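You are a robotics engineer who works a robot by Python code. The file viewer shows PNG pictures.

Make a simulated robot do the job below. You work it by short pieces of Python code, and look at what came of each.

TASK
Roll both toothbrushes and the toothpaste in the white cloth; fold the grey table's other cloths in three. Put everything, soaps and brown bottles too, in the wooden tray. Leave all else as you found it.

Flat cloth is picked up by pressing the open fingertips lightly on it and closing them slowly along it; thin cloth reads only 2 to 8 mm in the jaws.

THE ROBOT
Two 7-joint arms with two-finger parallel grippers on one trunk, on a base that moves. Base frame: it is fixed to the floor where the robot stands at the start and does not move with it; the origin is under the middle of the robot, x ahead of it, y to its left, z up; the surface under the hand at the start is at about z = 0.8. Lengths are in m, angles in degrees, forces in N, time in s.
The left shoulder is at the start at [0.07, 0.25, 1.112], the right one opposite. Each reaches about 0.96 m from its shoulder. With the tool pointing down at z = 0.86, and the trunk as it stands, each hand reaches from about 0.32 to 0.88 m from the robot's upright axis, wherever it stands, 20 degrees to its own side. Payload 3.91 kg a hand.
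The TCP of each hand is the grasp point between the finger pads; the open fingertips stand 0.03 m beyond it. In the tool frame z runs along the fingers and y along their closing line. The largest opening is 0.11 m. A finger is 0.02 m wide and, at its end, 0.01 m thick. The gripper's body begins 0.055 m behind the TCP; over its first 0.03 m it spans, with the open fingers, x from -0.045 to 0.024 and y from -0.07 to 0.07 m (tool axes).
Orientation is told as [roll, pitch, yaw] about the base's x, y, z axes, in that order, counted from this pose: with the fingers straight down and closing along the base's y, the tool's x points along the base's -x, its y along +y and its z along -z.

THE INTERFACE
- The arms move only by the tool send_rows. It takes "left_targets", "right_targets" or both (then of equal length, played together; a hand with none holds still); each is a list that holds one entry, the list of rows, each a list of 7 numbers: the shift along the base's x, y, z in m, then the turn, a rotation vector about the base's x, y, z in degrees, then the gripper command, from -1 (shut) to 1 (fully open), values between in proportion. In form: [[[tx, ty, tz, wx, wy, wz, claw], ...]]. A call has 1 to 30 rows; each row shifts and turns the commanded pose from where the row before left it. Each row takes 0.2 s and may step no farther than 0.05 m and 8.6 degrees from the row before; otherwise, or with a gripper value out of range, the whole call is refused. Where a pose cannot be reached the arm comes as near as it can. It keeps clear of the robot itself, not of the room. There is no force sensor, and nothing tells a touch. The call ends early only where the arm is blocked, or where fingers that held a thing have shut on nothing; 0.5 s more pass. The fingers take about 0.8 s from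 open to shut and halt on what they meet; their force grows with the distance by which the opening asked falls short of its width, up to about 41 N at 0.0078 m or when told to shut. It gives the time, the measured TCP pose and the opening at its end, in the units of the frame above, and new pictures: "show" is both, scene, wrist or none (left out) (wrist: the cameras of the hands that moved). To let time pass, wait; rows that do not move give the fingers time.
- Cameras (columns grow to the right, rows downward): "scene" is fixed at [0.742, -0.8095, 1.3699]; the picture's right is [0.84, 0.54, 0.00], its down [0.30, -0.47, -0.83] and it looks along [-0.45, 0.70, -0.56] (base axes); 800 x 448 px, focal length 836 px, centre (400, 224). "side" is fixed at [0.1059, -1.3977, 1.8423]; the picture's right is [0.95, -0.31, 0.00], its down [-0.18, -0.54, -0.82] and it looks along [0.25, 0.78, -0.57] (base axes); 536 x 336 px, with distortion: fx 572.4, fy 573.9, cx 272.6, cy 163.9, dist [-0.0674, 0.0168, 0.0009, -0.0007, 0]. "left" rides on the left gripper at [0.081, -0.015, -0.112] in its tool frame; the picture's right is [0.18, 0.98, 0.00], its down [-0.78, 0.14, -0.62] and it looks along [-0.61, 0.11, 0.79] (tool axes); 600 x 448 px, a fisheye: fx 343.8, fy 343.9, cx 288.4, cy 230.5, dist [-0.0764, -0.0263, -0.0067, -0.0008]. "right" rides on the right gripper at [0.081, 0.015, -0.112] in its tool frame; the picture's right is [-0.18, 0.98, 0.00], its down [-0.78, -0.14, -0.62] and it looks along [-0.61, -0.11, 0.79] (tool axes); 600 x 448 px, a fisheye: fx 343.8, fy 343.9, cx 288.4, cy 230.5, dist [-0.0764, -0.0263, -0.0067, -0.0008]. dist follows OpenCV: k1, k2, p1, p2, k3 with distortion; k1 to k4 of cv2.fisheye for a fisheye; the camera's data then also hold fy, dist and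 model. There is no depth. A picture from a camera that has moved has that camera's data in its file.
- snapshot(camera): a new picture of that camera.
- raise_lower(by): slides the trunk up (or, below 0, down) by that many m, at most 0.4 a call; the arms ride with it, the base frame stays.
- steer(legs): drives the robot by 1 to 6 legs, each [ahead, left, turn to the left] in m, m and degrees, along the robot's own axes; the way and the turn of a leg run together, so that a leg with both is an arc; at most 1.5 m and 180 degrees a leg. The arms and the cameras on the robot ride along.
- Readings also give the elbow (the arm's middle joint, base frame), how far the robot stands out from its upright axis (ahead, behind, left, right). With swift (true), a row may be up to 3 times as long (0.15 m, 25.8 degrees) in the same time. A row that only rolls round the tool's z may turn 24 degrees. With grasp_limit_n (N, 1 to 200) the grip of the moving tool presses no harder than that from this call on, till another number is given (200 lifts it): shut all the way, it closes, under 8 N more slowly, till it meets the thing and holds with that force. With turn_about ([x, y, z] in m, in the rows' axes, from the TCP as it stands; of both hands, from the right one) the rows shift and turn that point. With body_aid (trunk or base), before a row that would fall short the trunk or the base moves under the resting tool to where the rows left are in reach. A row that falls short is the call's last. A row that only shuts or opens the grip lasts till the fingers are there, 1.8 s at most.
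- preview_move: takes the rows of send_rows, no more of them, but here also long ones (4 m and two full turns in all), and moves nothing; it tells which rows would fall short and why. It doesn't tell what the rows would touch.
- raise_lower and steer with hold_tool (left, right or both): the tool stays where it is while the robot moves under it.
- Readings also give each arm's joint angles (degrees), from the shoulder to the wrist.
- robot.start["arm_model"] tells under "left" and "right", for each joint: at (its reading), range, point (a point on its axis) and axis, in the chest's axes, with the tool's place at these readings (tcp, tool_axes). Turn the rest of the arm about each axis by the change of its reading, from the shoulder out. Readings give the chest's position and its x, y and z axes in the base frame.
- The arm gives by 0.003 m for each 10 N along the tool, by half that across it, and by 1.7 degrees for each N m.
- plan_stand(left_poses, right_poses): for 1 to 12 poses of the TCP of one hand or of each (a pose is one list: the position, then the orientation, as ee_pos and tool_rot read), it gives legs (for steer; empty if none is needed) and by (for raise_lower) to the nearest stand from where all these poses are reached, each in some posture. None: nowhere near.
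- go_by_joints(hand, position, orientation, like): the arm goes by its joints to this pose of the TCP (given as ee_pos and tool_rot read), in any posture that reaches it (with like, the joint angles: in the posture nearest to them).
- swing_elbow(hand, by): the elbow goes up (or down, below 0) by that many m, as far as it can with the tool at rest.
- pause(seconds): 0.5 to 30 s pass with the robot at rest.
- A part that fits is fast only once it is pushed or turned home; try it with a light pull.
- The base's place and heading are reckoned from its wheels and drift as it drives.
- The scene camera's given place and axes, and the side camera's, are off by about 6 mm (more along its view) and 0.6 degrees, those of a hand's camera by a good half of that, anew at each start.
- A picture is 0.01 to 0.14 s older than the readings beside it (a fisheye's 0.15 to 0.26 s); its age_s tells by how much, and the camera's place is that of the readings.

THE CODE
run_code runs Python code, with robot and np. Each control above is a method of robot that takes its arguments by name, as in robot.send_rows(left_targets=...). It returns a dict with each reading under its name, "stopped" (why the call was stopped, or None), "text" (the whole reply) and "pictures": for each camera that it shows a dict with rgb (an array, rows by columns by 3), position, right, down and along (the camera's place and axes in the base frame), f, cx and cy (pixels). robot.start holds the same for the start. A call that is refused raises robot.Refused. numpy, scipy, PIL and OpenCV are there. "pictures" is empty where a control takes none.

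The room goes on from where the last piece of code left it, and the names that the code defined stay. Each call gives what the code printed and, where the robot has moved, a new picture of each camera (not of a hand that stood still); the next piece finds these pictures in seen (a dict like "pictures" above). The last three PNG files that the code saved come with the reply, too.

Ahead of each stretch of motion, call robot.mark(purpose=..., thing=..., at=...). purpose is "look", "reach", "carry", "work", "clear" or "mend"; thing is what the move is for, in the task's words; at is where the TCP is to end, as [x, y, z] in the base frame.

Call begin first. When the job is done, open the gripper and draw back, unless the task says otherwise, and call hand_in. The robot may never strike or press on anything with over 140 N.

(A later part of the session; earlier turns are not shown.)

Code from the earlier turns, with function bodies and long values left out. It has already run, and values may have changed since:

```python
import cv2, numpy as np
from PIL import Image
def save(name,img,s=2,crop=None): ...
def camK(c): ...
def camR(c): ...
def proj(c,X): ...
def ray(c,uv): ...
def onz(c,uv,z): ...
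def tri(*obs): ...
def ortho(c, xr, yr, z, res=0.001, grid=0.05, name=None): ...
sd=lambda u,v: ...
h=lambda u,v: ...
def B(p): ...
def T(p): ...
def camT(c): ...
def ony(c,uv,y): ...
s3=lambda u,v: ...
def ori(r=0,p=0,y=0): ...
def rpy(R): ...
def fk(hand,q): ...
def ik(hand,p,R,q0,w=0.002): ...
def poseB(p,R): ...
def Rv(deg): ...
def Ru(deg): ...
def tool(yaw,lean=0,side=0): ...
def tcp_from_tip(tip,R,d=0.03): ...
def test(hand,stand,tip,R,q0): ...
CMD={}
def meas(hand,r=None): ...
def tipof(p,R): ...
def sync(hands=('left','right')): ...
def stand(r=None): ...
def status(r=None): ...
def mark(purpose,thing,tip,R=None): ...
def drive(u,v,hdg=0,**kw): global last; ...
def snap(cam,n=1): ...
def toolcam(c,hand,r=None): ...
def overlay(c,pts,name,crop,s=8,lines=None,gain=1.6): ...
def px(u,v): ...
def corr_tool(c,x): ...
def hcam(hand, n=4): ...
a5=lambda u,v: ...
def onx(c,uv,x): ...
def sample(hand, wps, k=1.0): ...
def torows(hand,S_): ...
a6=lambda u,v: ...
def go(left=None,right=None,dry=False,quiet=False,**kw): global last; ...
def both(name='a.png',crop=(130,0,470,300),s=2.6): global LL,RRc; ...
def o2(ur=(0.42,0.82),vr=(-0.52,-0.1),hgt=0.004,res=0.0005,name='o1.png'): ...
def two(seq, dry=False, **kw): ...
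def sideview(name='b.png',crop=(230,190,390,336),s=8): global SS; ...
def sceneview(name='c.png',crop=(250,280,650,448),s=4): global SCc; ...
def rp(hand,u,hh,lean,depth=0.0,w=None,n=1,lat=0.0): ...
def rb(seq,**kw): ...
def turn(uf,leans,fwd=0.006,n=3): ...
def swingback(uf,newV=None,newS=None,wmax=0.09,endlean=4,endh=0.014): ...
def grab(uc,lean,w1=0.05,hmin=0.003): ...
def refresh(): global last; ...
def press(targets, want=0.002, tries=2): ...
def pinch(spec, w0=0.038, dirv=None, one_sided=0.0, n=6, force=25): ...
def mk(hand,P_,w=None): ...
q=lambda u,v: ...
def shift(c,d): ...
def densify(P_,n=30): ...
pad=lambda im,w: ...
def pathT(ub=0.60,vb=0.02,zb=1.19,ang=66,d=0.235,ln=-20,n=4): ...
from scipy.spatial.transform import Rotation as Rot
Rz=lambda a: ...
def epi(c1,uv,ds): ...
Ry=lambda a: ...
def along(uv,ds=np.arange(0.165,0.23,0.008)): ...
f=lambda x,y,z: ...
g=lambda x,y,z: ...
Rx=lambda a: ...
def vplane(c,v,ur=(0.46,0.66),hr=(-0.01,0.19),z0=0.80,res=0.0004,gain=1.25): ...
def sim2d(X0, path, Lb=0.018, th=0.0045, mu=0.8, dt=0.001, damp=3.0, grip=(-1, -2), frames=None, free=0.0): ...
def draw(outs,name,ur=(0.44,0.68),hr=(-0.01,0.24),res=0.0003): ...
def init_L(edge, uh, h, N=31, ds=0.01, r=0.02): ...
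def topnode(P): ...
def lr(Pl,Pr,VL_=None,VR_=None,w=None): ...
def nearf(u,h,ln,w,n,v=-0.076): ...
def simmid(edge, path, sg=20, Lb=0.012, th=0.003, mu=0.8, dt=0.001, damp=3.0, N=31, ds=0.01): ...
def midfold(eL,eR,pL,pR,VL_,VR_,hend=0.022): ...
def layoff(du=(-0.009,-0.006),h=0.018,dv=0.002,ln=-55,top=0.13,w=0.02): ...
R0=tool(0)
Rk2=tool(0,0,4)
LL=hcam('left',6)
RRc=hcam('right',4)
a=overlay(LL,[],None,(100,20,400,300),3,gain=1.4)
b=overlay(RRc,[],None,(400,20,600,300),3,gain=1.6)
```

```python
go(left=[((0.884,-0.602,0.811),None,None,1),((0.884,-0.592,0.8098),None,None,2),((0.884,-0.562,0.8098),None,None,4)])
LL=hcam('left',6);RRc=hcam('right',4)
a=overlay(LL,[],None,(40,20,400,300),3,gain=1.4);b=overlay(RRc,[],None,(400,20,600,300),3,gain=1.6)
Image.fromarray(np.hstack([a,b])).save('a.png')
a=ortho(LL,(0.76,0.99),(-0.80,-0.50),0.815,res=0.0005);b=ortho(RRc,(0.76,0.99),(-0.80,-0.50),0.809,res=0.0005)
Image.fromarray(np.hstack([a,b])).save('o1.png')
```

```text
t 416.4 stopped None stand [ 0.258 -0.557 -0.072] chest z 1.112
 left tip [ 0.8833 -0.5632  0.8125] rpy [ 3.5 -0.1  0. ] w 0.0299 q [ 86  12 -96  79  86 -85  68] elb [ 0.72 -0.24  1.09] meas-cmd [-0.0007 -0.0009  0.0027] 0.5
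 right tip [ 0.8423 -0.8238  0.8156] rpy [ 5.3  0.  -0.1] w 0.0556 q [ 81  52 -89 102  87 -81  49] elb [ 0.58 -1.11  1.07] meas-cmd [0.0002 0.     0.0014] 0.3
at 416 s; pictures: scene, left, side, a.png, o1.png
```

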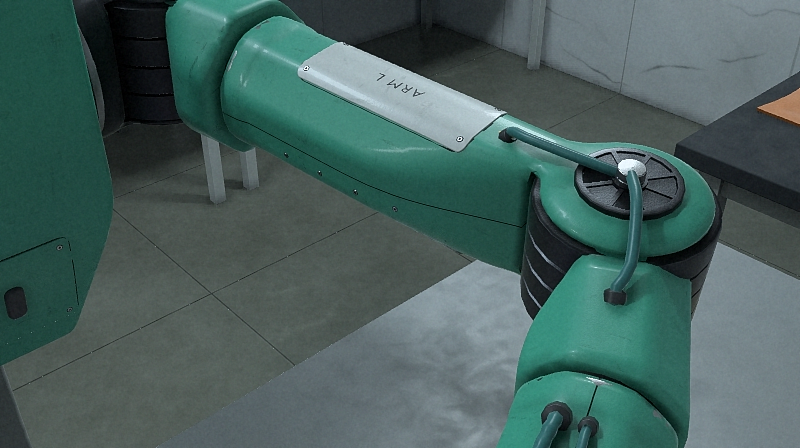

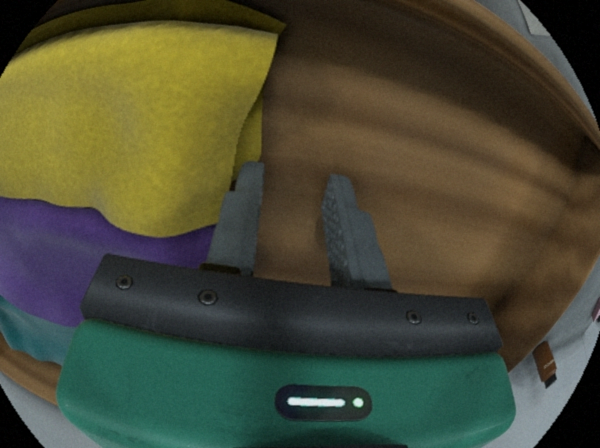

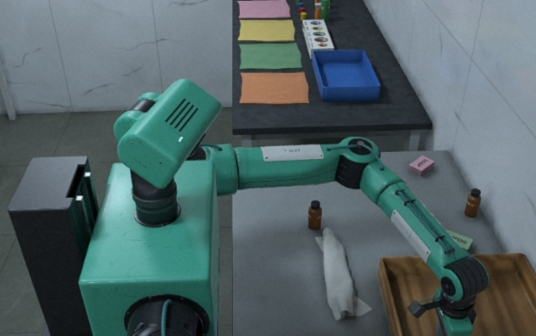

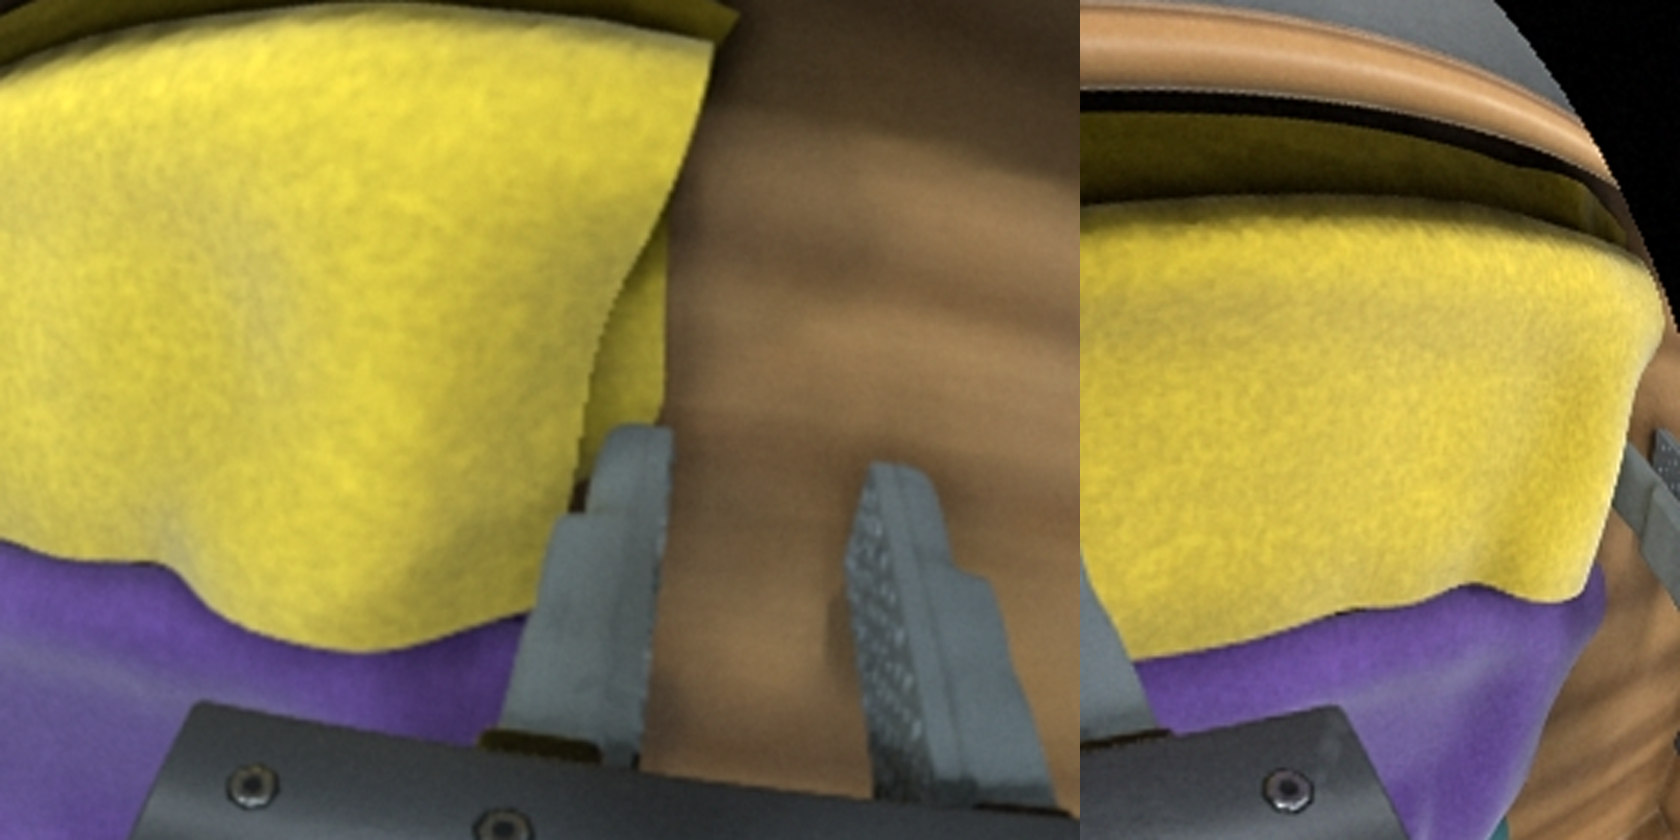

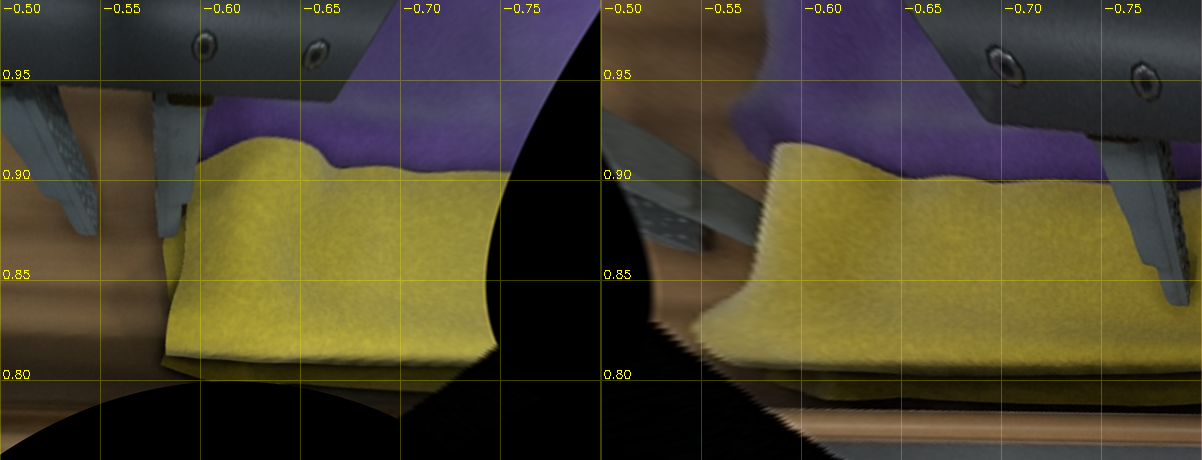

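```python
mark('clear','yellow cloth',(0.85,-0.53,0.915),R0)
go(left=[((0.882,-0.558,0.845),None,None,2),((0.86,-0.53,0.92),R0,0.05,3)],right=[((0.842,-0.822,0.845),None,None,2),((0.84,-0.77,0.92),R0,0.06,3)])
both('a.png',(0,0,600,330),1.5)
a=ortho(LL,(0.74,1.12),(-0.95,-0.50),0.825,res=0.0005);b=ortho(RRc,(0.74,1.12),(-0.95,-0.50),0.818,res=0.0005)
Image.fromarray(np.hstack([a,b])).save('o1.png')
sideview('sv.png',(280,190,536,336),5)
```

```text
t 417.9 stopped None stand [ 0.258 -0.557 -0.072] chest z 1.1106
 left tip [ 0.8598 -0.5287  0.9211] rpy [ 0.2 -0.1 -0.1] w 0.0504 q [ 95  20 -92  90  94 -90  70] elb [ 0.71 -0.19  1.14] meas-cmd [-0.0003  0.0012  0.0011] 0.2
 right tip [ 0.8404 -0.7696  0.9213] rpy [ 0.2 -0.2 -0.1] w 0.0588 q [ 91  45 -86 103  91 -94  59] elb [ 0.63 -1.07  1.12] meas-cmd [0.0003 0.0003 0.0013] 0.3
at 418 s; pictures: scene, right, left, side, a.png, o1.png, sv.png
```

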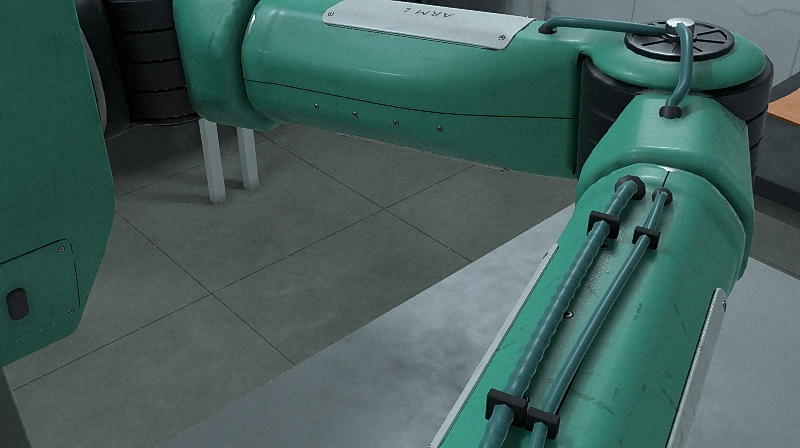

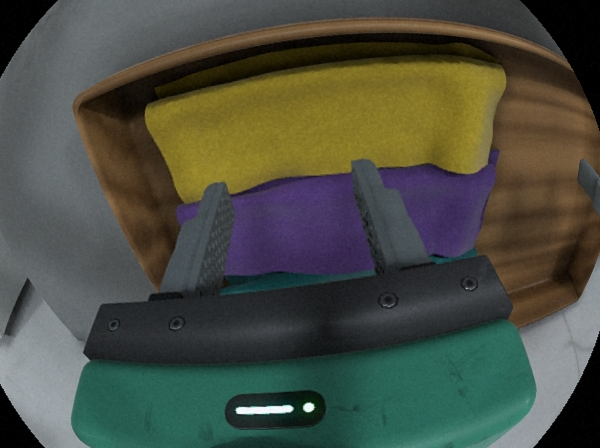

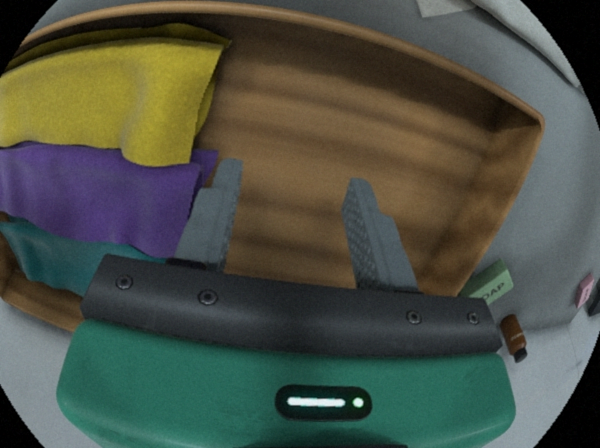

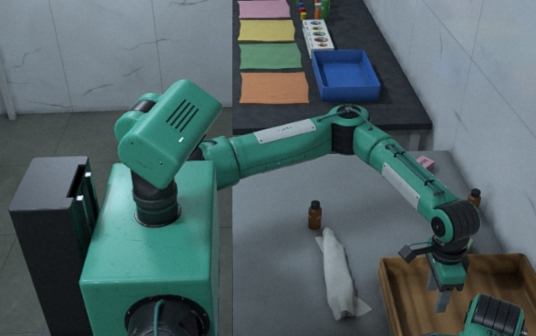

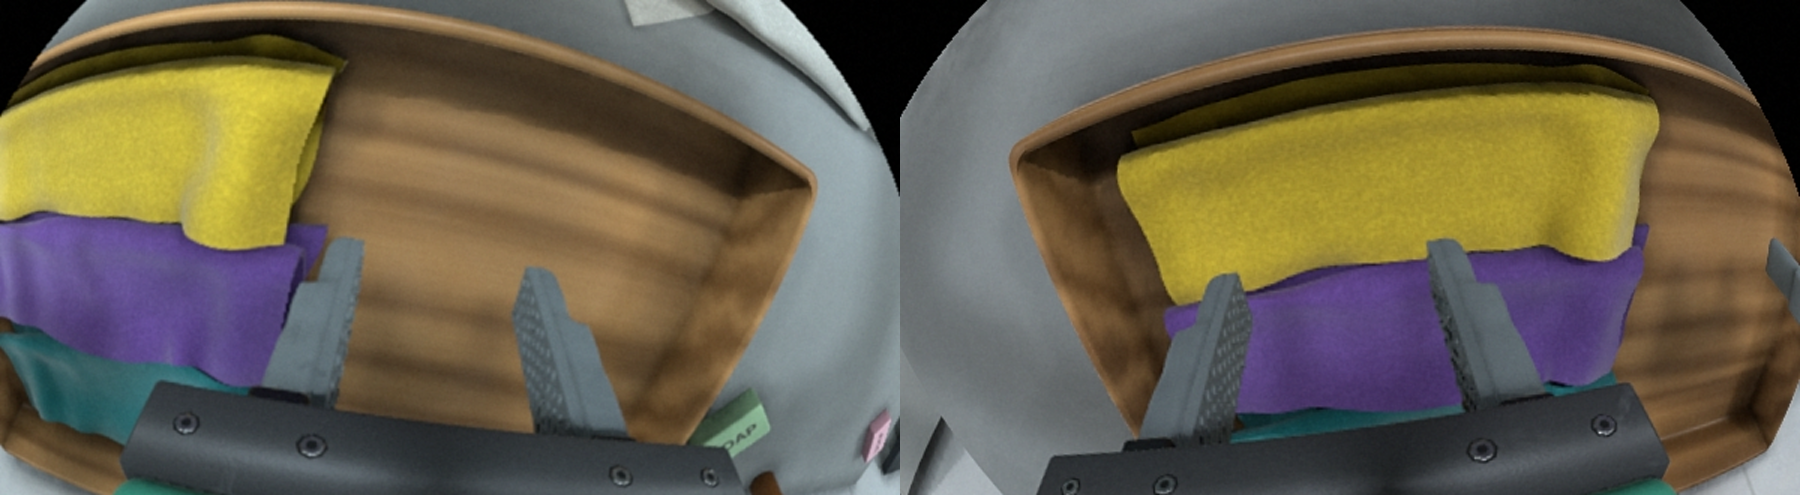

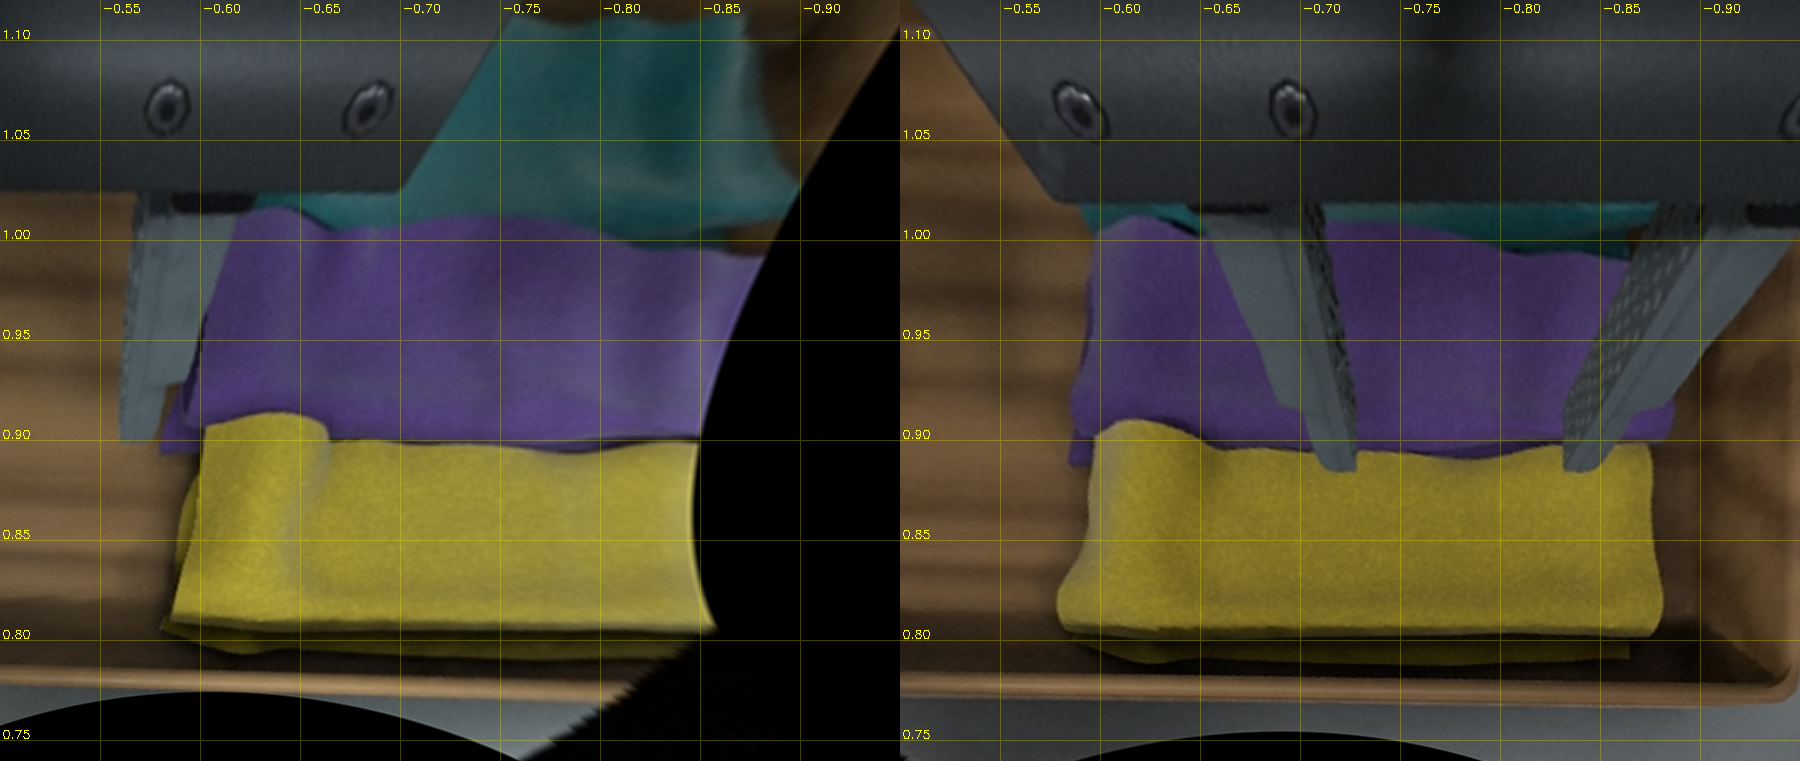

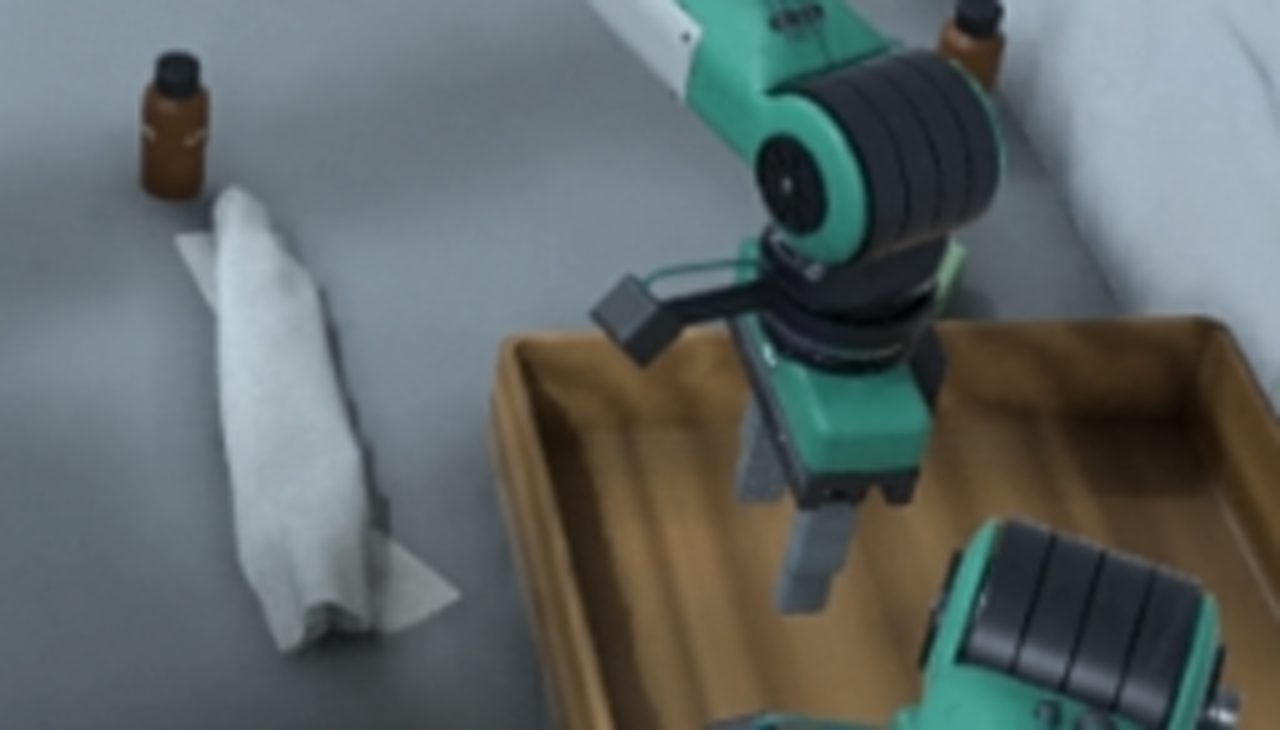

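```python
am=robot.start['arm_model']
for h in ('left','right'):
    j=am[h]['joints'] if 'joints' in am[h] else am[h]
    try: print(h,[x['range'] for x in j])
    except Exception as e: print(h,am[h])
print('left +90');r=go(left=[((0.683,-0.206,0.93),tool(90),0.08,14),((0.683,-0.206,0.81),None,None,4)],dry=True)
print('right -90');r=go(right=[((0.683,-0.436,0.93),tool(-90),0.08,14),((0.683,-0.436,0.81),None,None,4)],left=[((0.683,-0.206,0.93),tool(-90),0.08,14),((0.683,-0.206,0.81),None,None,4)],dry=True)
```

```text
left {'at': [100.32, 16.61, -84.47, 101.82, -78.97, 95.92, -93.71], 'range': [[-66.0, 170.0], [-23.0, 147.0], [-147.0, 147.0], [2.0, 144.0], [-164.0, 164.0], [-115.0, 115.0], [-172.0, 172.0]], 'point': [[0.0665, 0.1764, 0.0002], [0.0665, 0.252, 0.0001], [0.1796, 0.2863, 0.021], [0.4487, 0.3474, 0.0727], [0.4757, 0.2317, 0.0896], [0.4918, -0.0179, 0.1172], [0.4924, -0.0182, 0.0622]], 'axis': [[0.0, -1.0, 0.0018], [-0.1821, 0.0018, 0.9833], [-0.9422, -0.2862, -0.174], [0.2084, -0.0941, -0.9735], [-0.0636, 0.992, -0.1095], [0.9978, 0.0652, 0.0108], [-0.0112, 0.0056, 0.9999]], 'slides': [False, False, False, False, False, False, False], 'tcp': [0.4939, -0.019, -0.0728], 'tool_axes': [[-0.9999, -0.0005, -0.0112], [-0.0005, 1.0, -0.0056], [0.0112, -0.0056, -0.9999]]}
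right {'at': [-22.6, 85.66, 49.21, 117.62, 99.51, -115.11, 26.94], 'range': [[-66.0, 170.0], [-23.0, 147.0], [-147.0, 147.0], [2.0, 144.0], [-164.0, 164.0], [-115.0, 115.0], [-172.0, 172.0]], 'point': [[0.0665, -0.1724, 0.0008], [0.0665, -0.248, 0.001], [0.0631, -0.3677, -0.0072], [0.0728, -0.648, -0.0173], [0.1757, -0.6174, 0.0365], [0.3779, -0.5137, 0.1444], [0.3782, -0.5135, 0.0894]], 'axis': [[0.0, -1.0, 0.0018], [-0.9244, 0.0007, 0.3814], [-0.0289, -0.9973, -0.0682], [-0.4513, -0.0478, 0.8911], [0.8037, 0.4122, 0.4292], [0.4571, -0.8894, -0.0017], [0.004, 0.0039, -1.0]], 'slides': [False, False, False, False, False, False, False], 'tcp': [0.3787, -0.513, -0.0456], 'tool_axes': [[-1.0, -0.0046, -0.004], [-0.0046, 1.0, 0.0039], [0.004, 0.0039, -1.0]]}
left +90
19 rows: every row is in reach
right -90
19 rows: every row is in reach
at 418 s; pictures: scene, side
```

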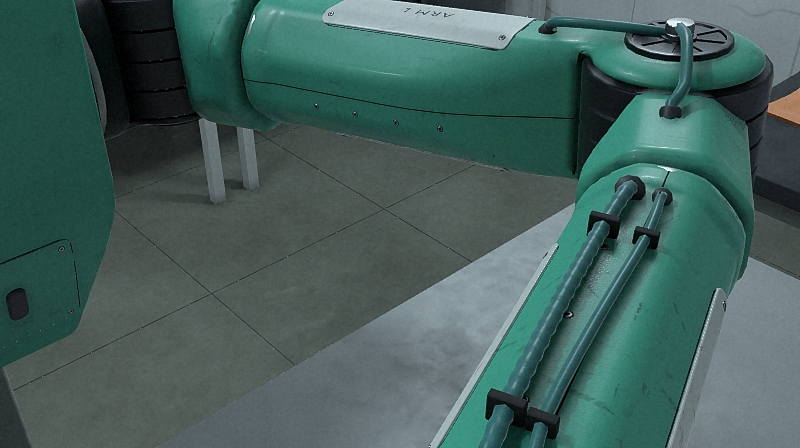

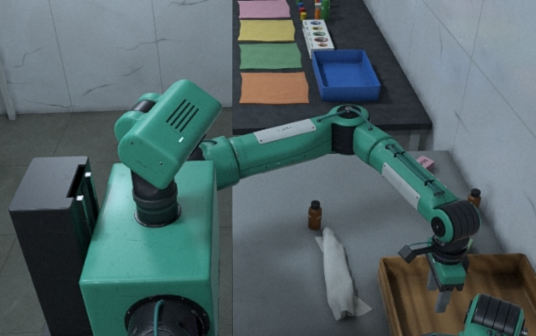

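```python
def preview(left=None,right=None):
    rows={}
    for hd,w in (('left',left),('right',right)):
        if not w: continue
        p,R=CMD[hd];rr=[]
        for tip,Rn,wd in w:
            pn=np.asarray(tip,float)-Rn[:,2]*0.03
            rr.append([float(a) for a in B(pn-p)]+[float(a) for a in B(Rot.from_matrix(Rn@R.T).as_rotvec(degrees=True))]+[float(wd/0.055-1)]);p,R=pn,Rn
        rows[hd+'_targets']=[rr]
    r=robot.preview_move(**rows);print(r['text']);return r
TL,TR=10,5
def rollpose(c,ang,z,half=0.115,dzr=-0.006):
    a=np.radians(ang);d=np.array([-np.sin(a),np.cos(a),0])*half
    c=np.array([c[0],c[1],z])
    return (c+d,Rz(ang)@tool(90,0,TL)),(c-d+[-0.006,0,dzr],Rz(ang)@tool(90,0,TR))
P=[((0.683,-0.321),0,0.93),((0.683,-0.321),0,0.81),((0.683,-0.321),0,0.97),((0.80,-0.38),-45,0.975),((0.945,-0.44),-90,0.96),((0.945,-0.44),-90,0.89),((0.945,-0.53),-90,0.818)]
PP=[rollpose(*p) for p in P]
print(np.round(PP[-1][0][0],3),np.round(PP[-1][0][1]-tool(0,-10),3))
r=preview(left=[(a[0],a[1],0.05) for a,b in PP],right=[(b[0],b[1],0.05) for a,b in PP])
```

```text
[ 1.06  -0.53   0.818] [[ 0. -0.  0.]
 [ 0.  0.  0.]
 [ 0.  0.  0.]]
every row is in reach
at 418 s; pictures: scene, side
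```

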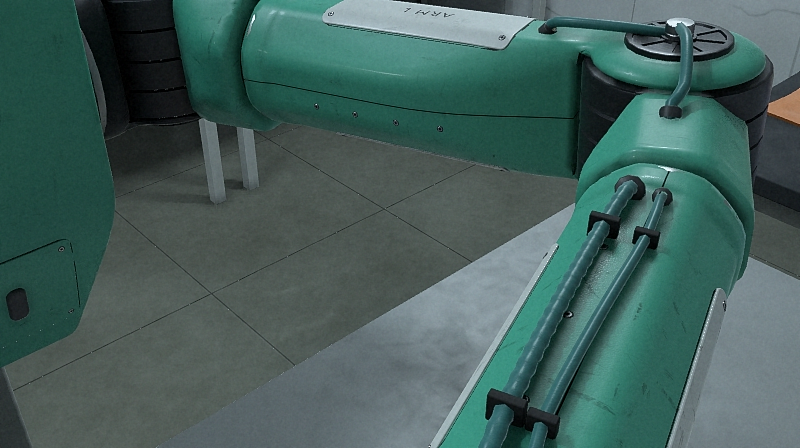

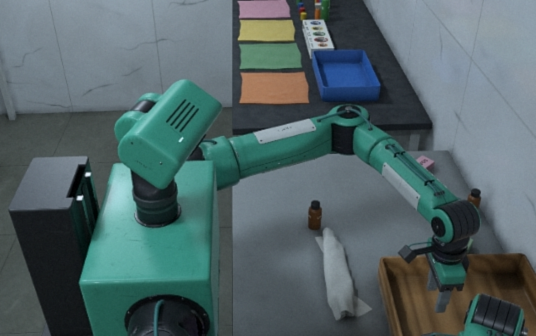

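```python
RLr,RRr=tool(90,0,TL),tool(90,0,TR)
mark('reach','white cloth roll',(0.683,-0.206,0.81),RLr)
go(left=[((0.75,-0.34,0.945),tool(50,0,5),0.07,6),((0.683,-0.208,0.905),RLr,0.08,6)],right=[((0.74,-0.58,0.94),tool(50,0,2),0.07,6),((0.677,-0.436,0.90),RRr,0.08,6)])
both('a.png',(0,0,600,448),1.5)
o2((0.57,0.80),(-0.52,-0.10),0.02,0.0005,'o1.png')
sideview('sv.png',(280,170,420,336),6)
```

```text
t 421.8 stopped None stand [ 0.258 -0.557 -0.072] chest z 1.1087
 left tip [ 0.6829 -0.2068  0.9056] rpy [ -0.1 -10.1  89.9] w 0.0785 q [ 99  70 -98 131  88 -97 150] elb [0.48 0.06 1.13] meas-cmd [-0.0002  0.0012  0.0006] 0.2
 right tip [ 0.6775 -0.436   0.9003] rpy [ 0.1 -5.  89.9] w 0.0801 q [ 88   5 -87 106  88 -88  11] elb [ 0.73 -0.82  1.1 ] meas-cmd [0.0005 0.     0.0003] 0.1
at 422 s; pictures: scene, right, left, side, a.png, o1.png, sv.png
```

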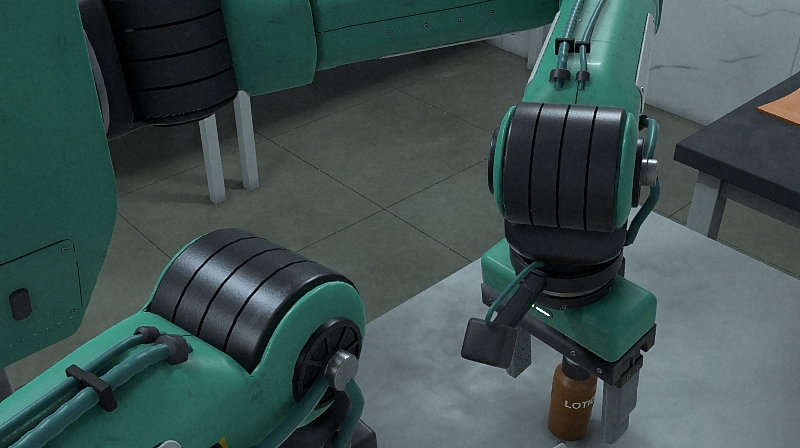

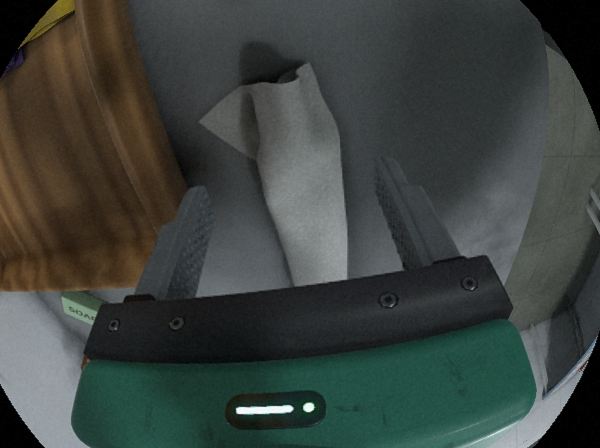

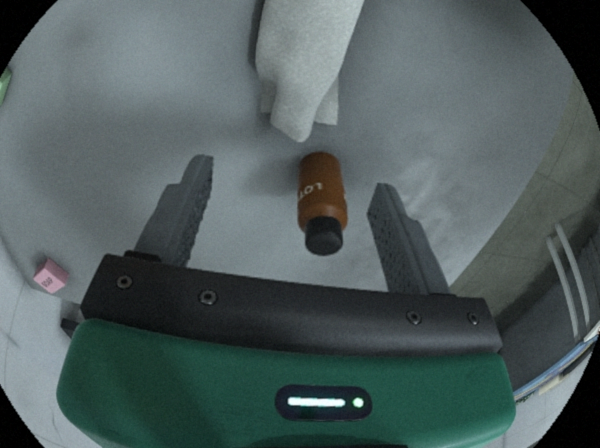

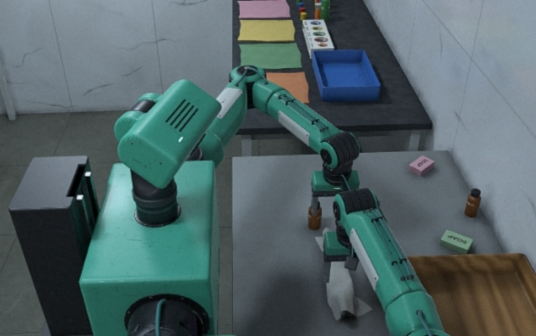

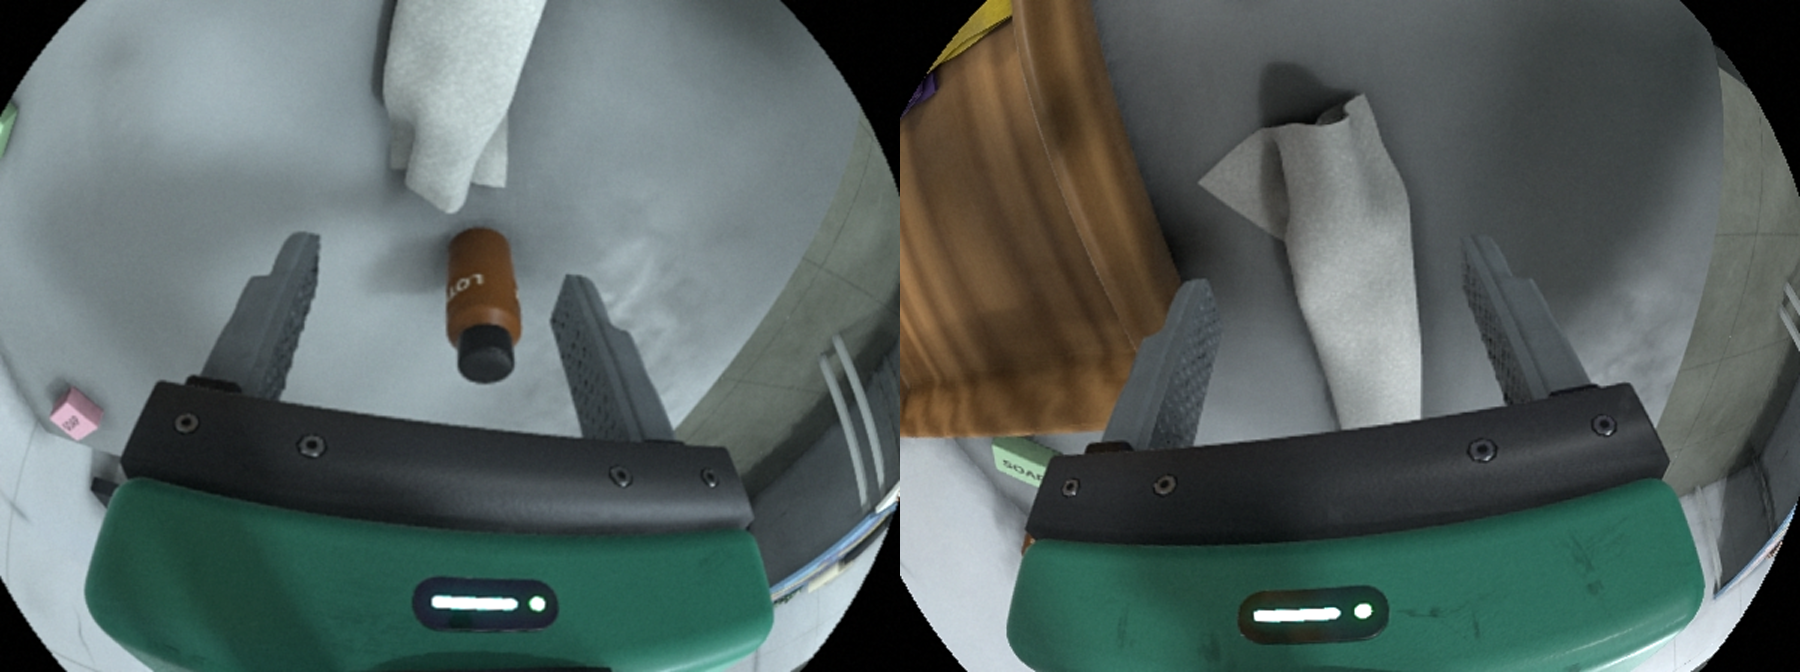

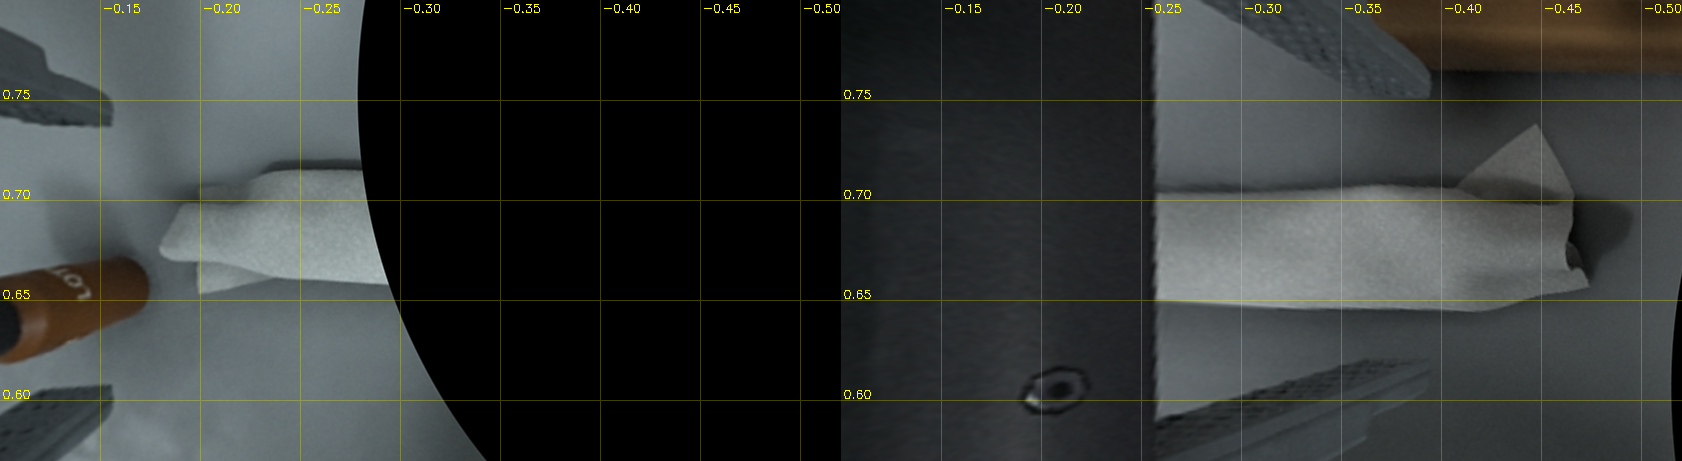

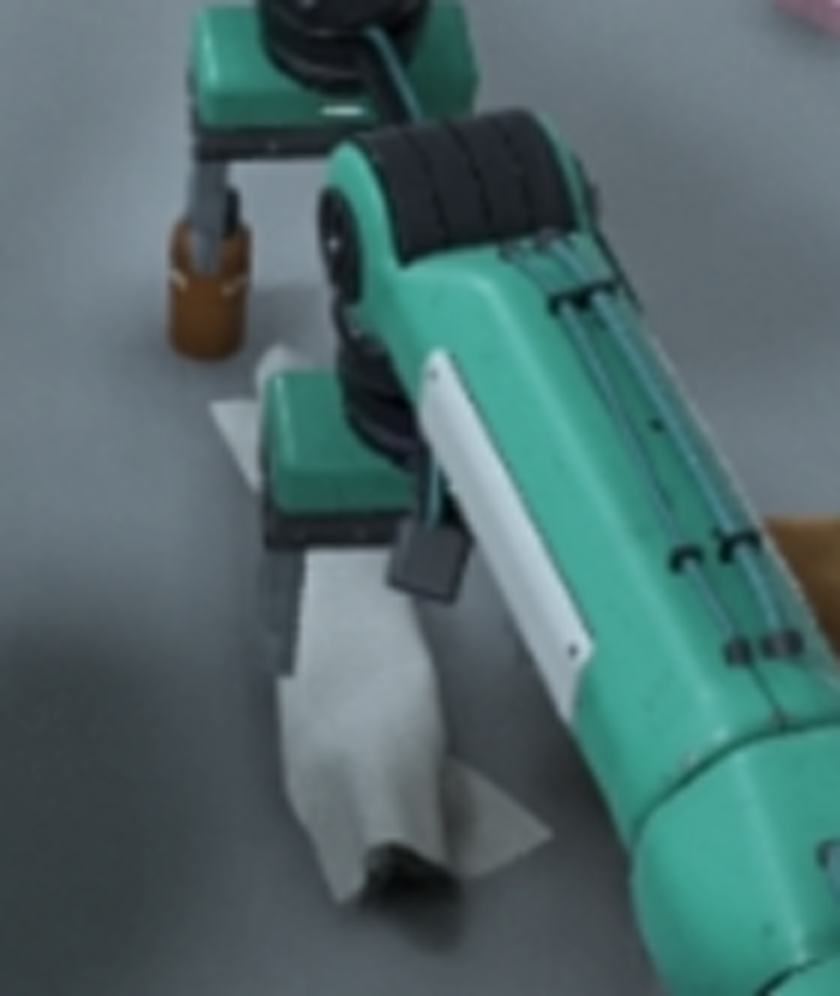

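```python
go(left=[((0.684,-0.2075,0.85),None,0.075,3),((0.685,-0.206,0.8115),None,0.07,3),(None,None,0.02,5),(None,None,0.0,2)],
   right=[((0.677,-0.436,0.845),None,0.078,3),((0.677,-0.436,0.8065),None,0.074,3),(None,None,0.02,5),(None,None,0.0,2)],grasp_limit_n=15)
both('a.png',(100,0,500,300),2.2)
sideview('sv.png',(280,170,420,336),6)
```

```text
t 437.3 stopped None stand [ 0.258 -0.557 -0.072] chest z 1.1108
 left tip [ 0.6852 -0.205   0.8121] rpy [ 0.1 -9.8 89.8] w 0.0042 q [  89   69 -103  128   76  -88  150] elb [0.48 0.06 1.1 ] meas-cmd [0.0002 0.0011 0.0007] 0.3
 right tip [ 0.6767 -0.4358  0.8084] rpy [ 0.2 -5.2 90. ] w 0.0042 q [ 81   6 -94 105  79 -83  10] elb [ 0.72 -0.82  1.05] meas-cmd [-0.0002  0.0001  0.0019] 0.3
at 437 s; pictures: scene, right, left, side, a.png, sv.png
```

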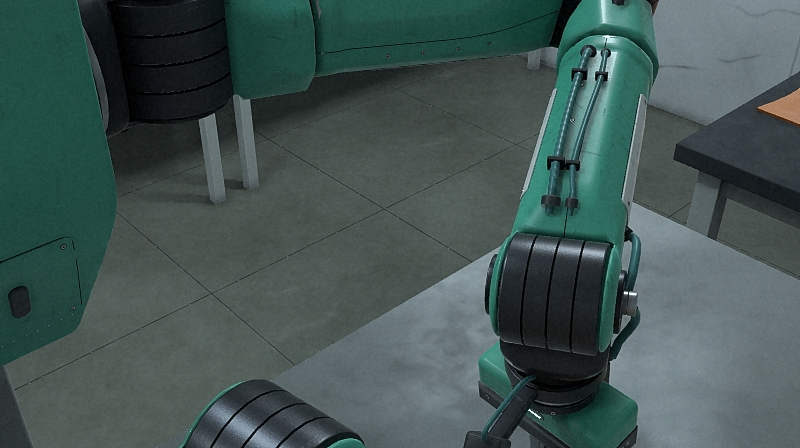

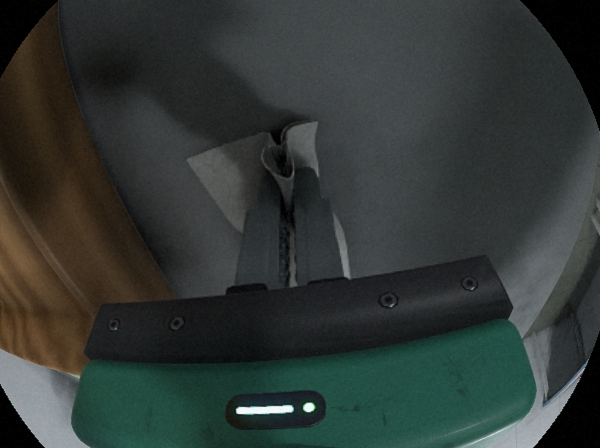

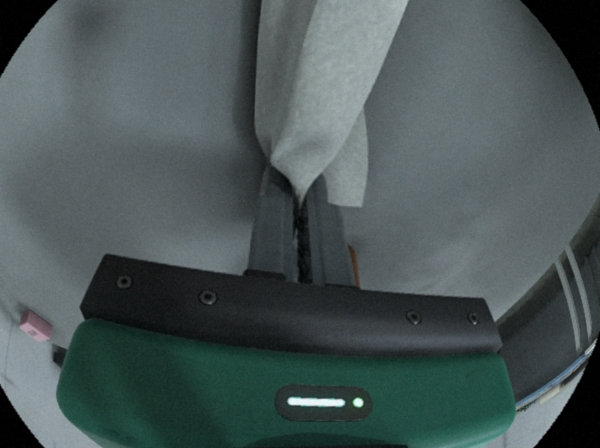

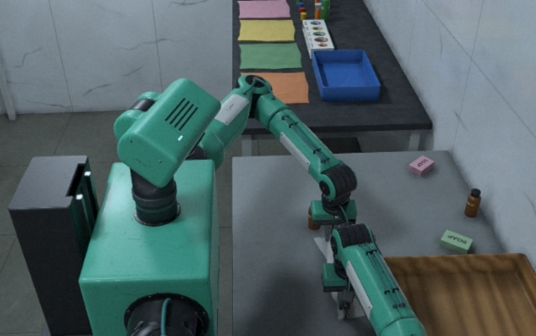

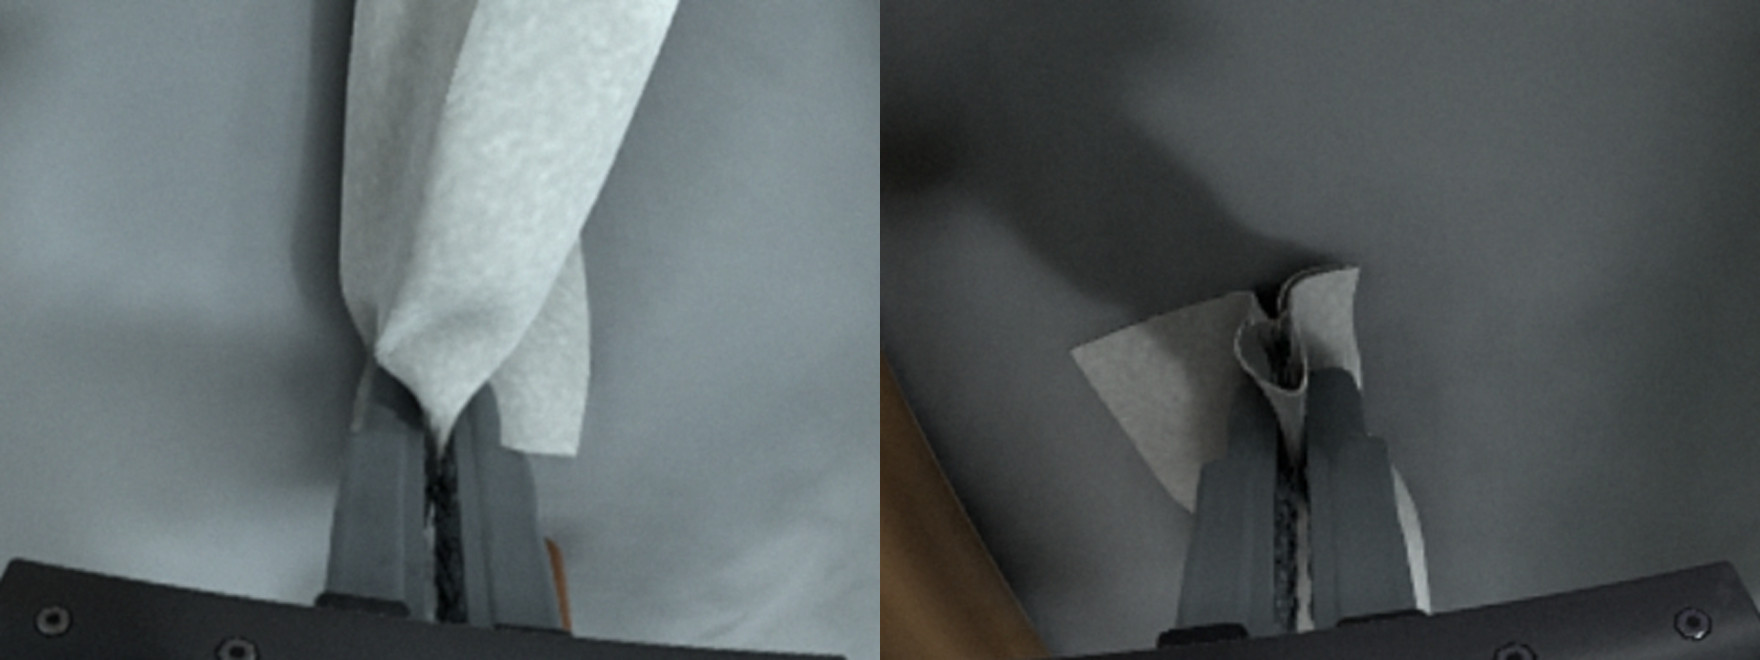

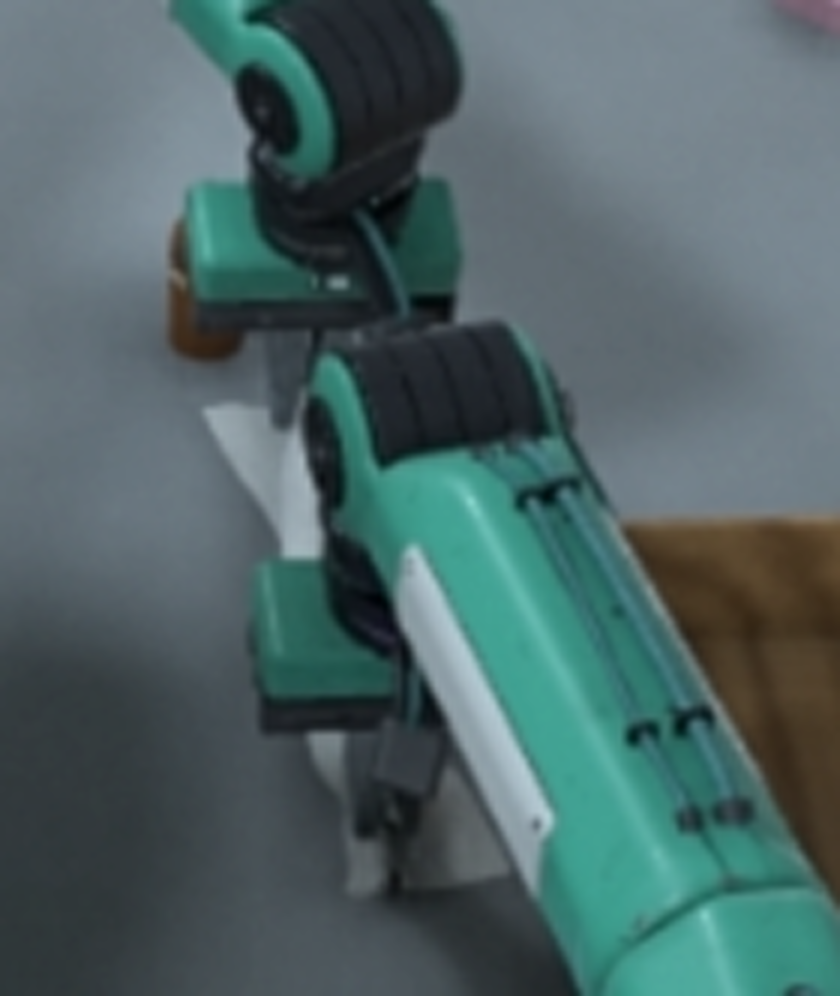

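```python
mark('carry','white cloth roll',(1.06,-0.53,0.82),tool(0,-10))
go(left=[((0.686,-0.208,0.85),None,None,4),((0.695,-0.215,0.945),None,None,4)],right=[((0.678,-0.437,0.845),None,None,4),((0.687,-0.444,0.94),None,None,4)])
both('a.png',(100,0,500,300),2.2)
sideview('sv.png',(280,150,420,336),6)
sceneview('sc.png',(250,150,750,448),3)
```

```text
t 439.4 stopped None stand [ 0.258 -0.557 -0.072] chest z 1.1137
 left tip [ 0.695  -0.2131  0.9459] rpy [ 0.1 -9.9 89.8] w 0.0042 q [ 100   68  -93  128   92 -102  149] elb [0.49 0.06 1.14] meas-cmd [0.     0.0019 0.001 ] 0.2
 right tip [ 0.6872 -0.4432  0.941 ] rpy [ 0.  -4.8 90. ] w 0.0044 q [ 91   6 -83 106  92 -91  10] elb [ 0.73 -0.83  1.12] meas-cmd [0.0002 0.0009 0.001 ] 0.2
at 439 s; pictures: scene, right, left, side, a.png, sv.png, sc.png
```

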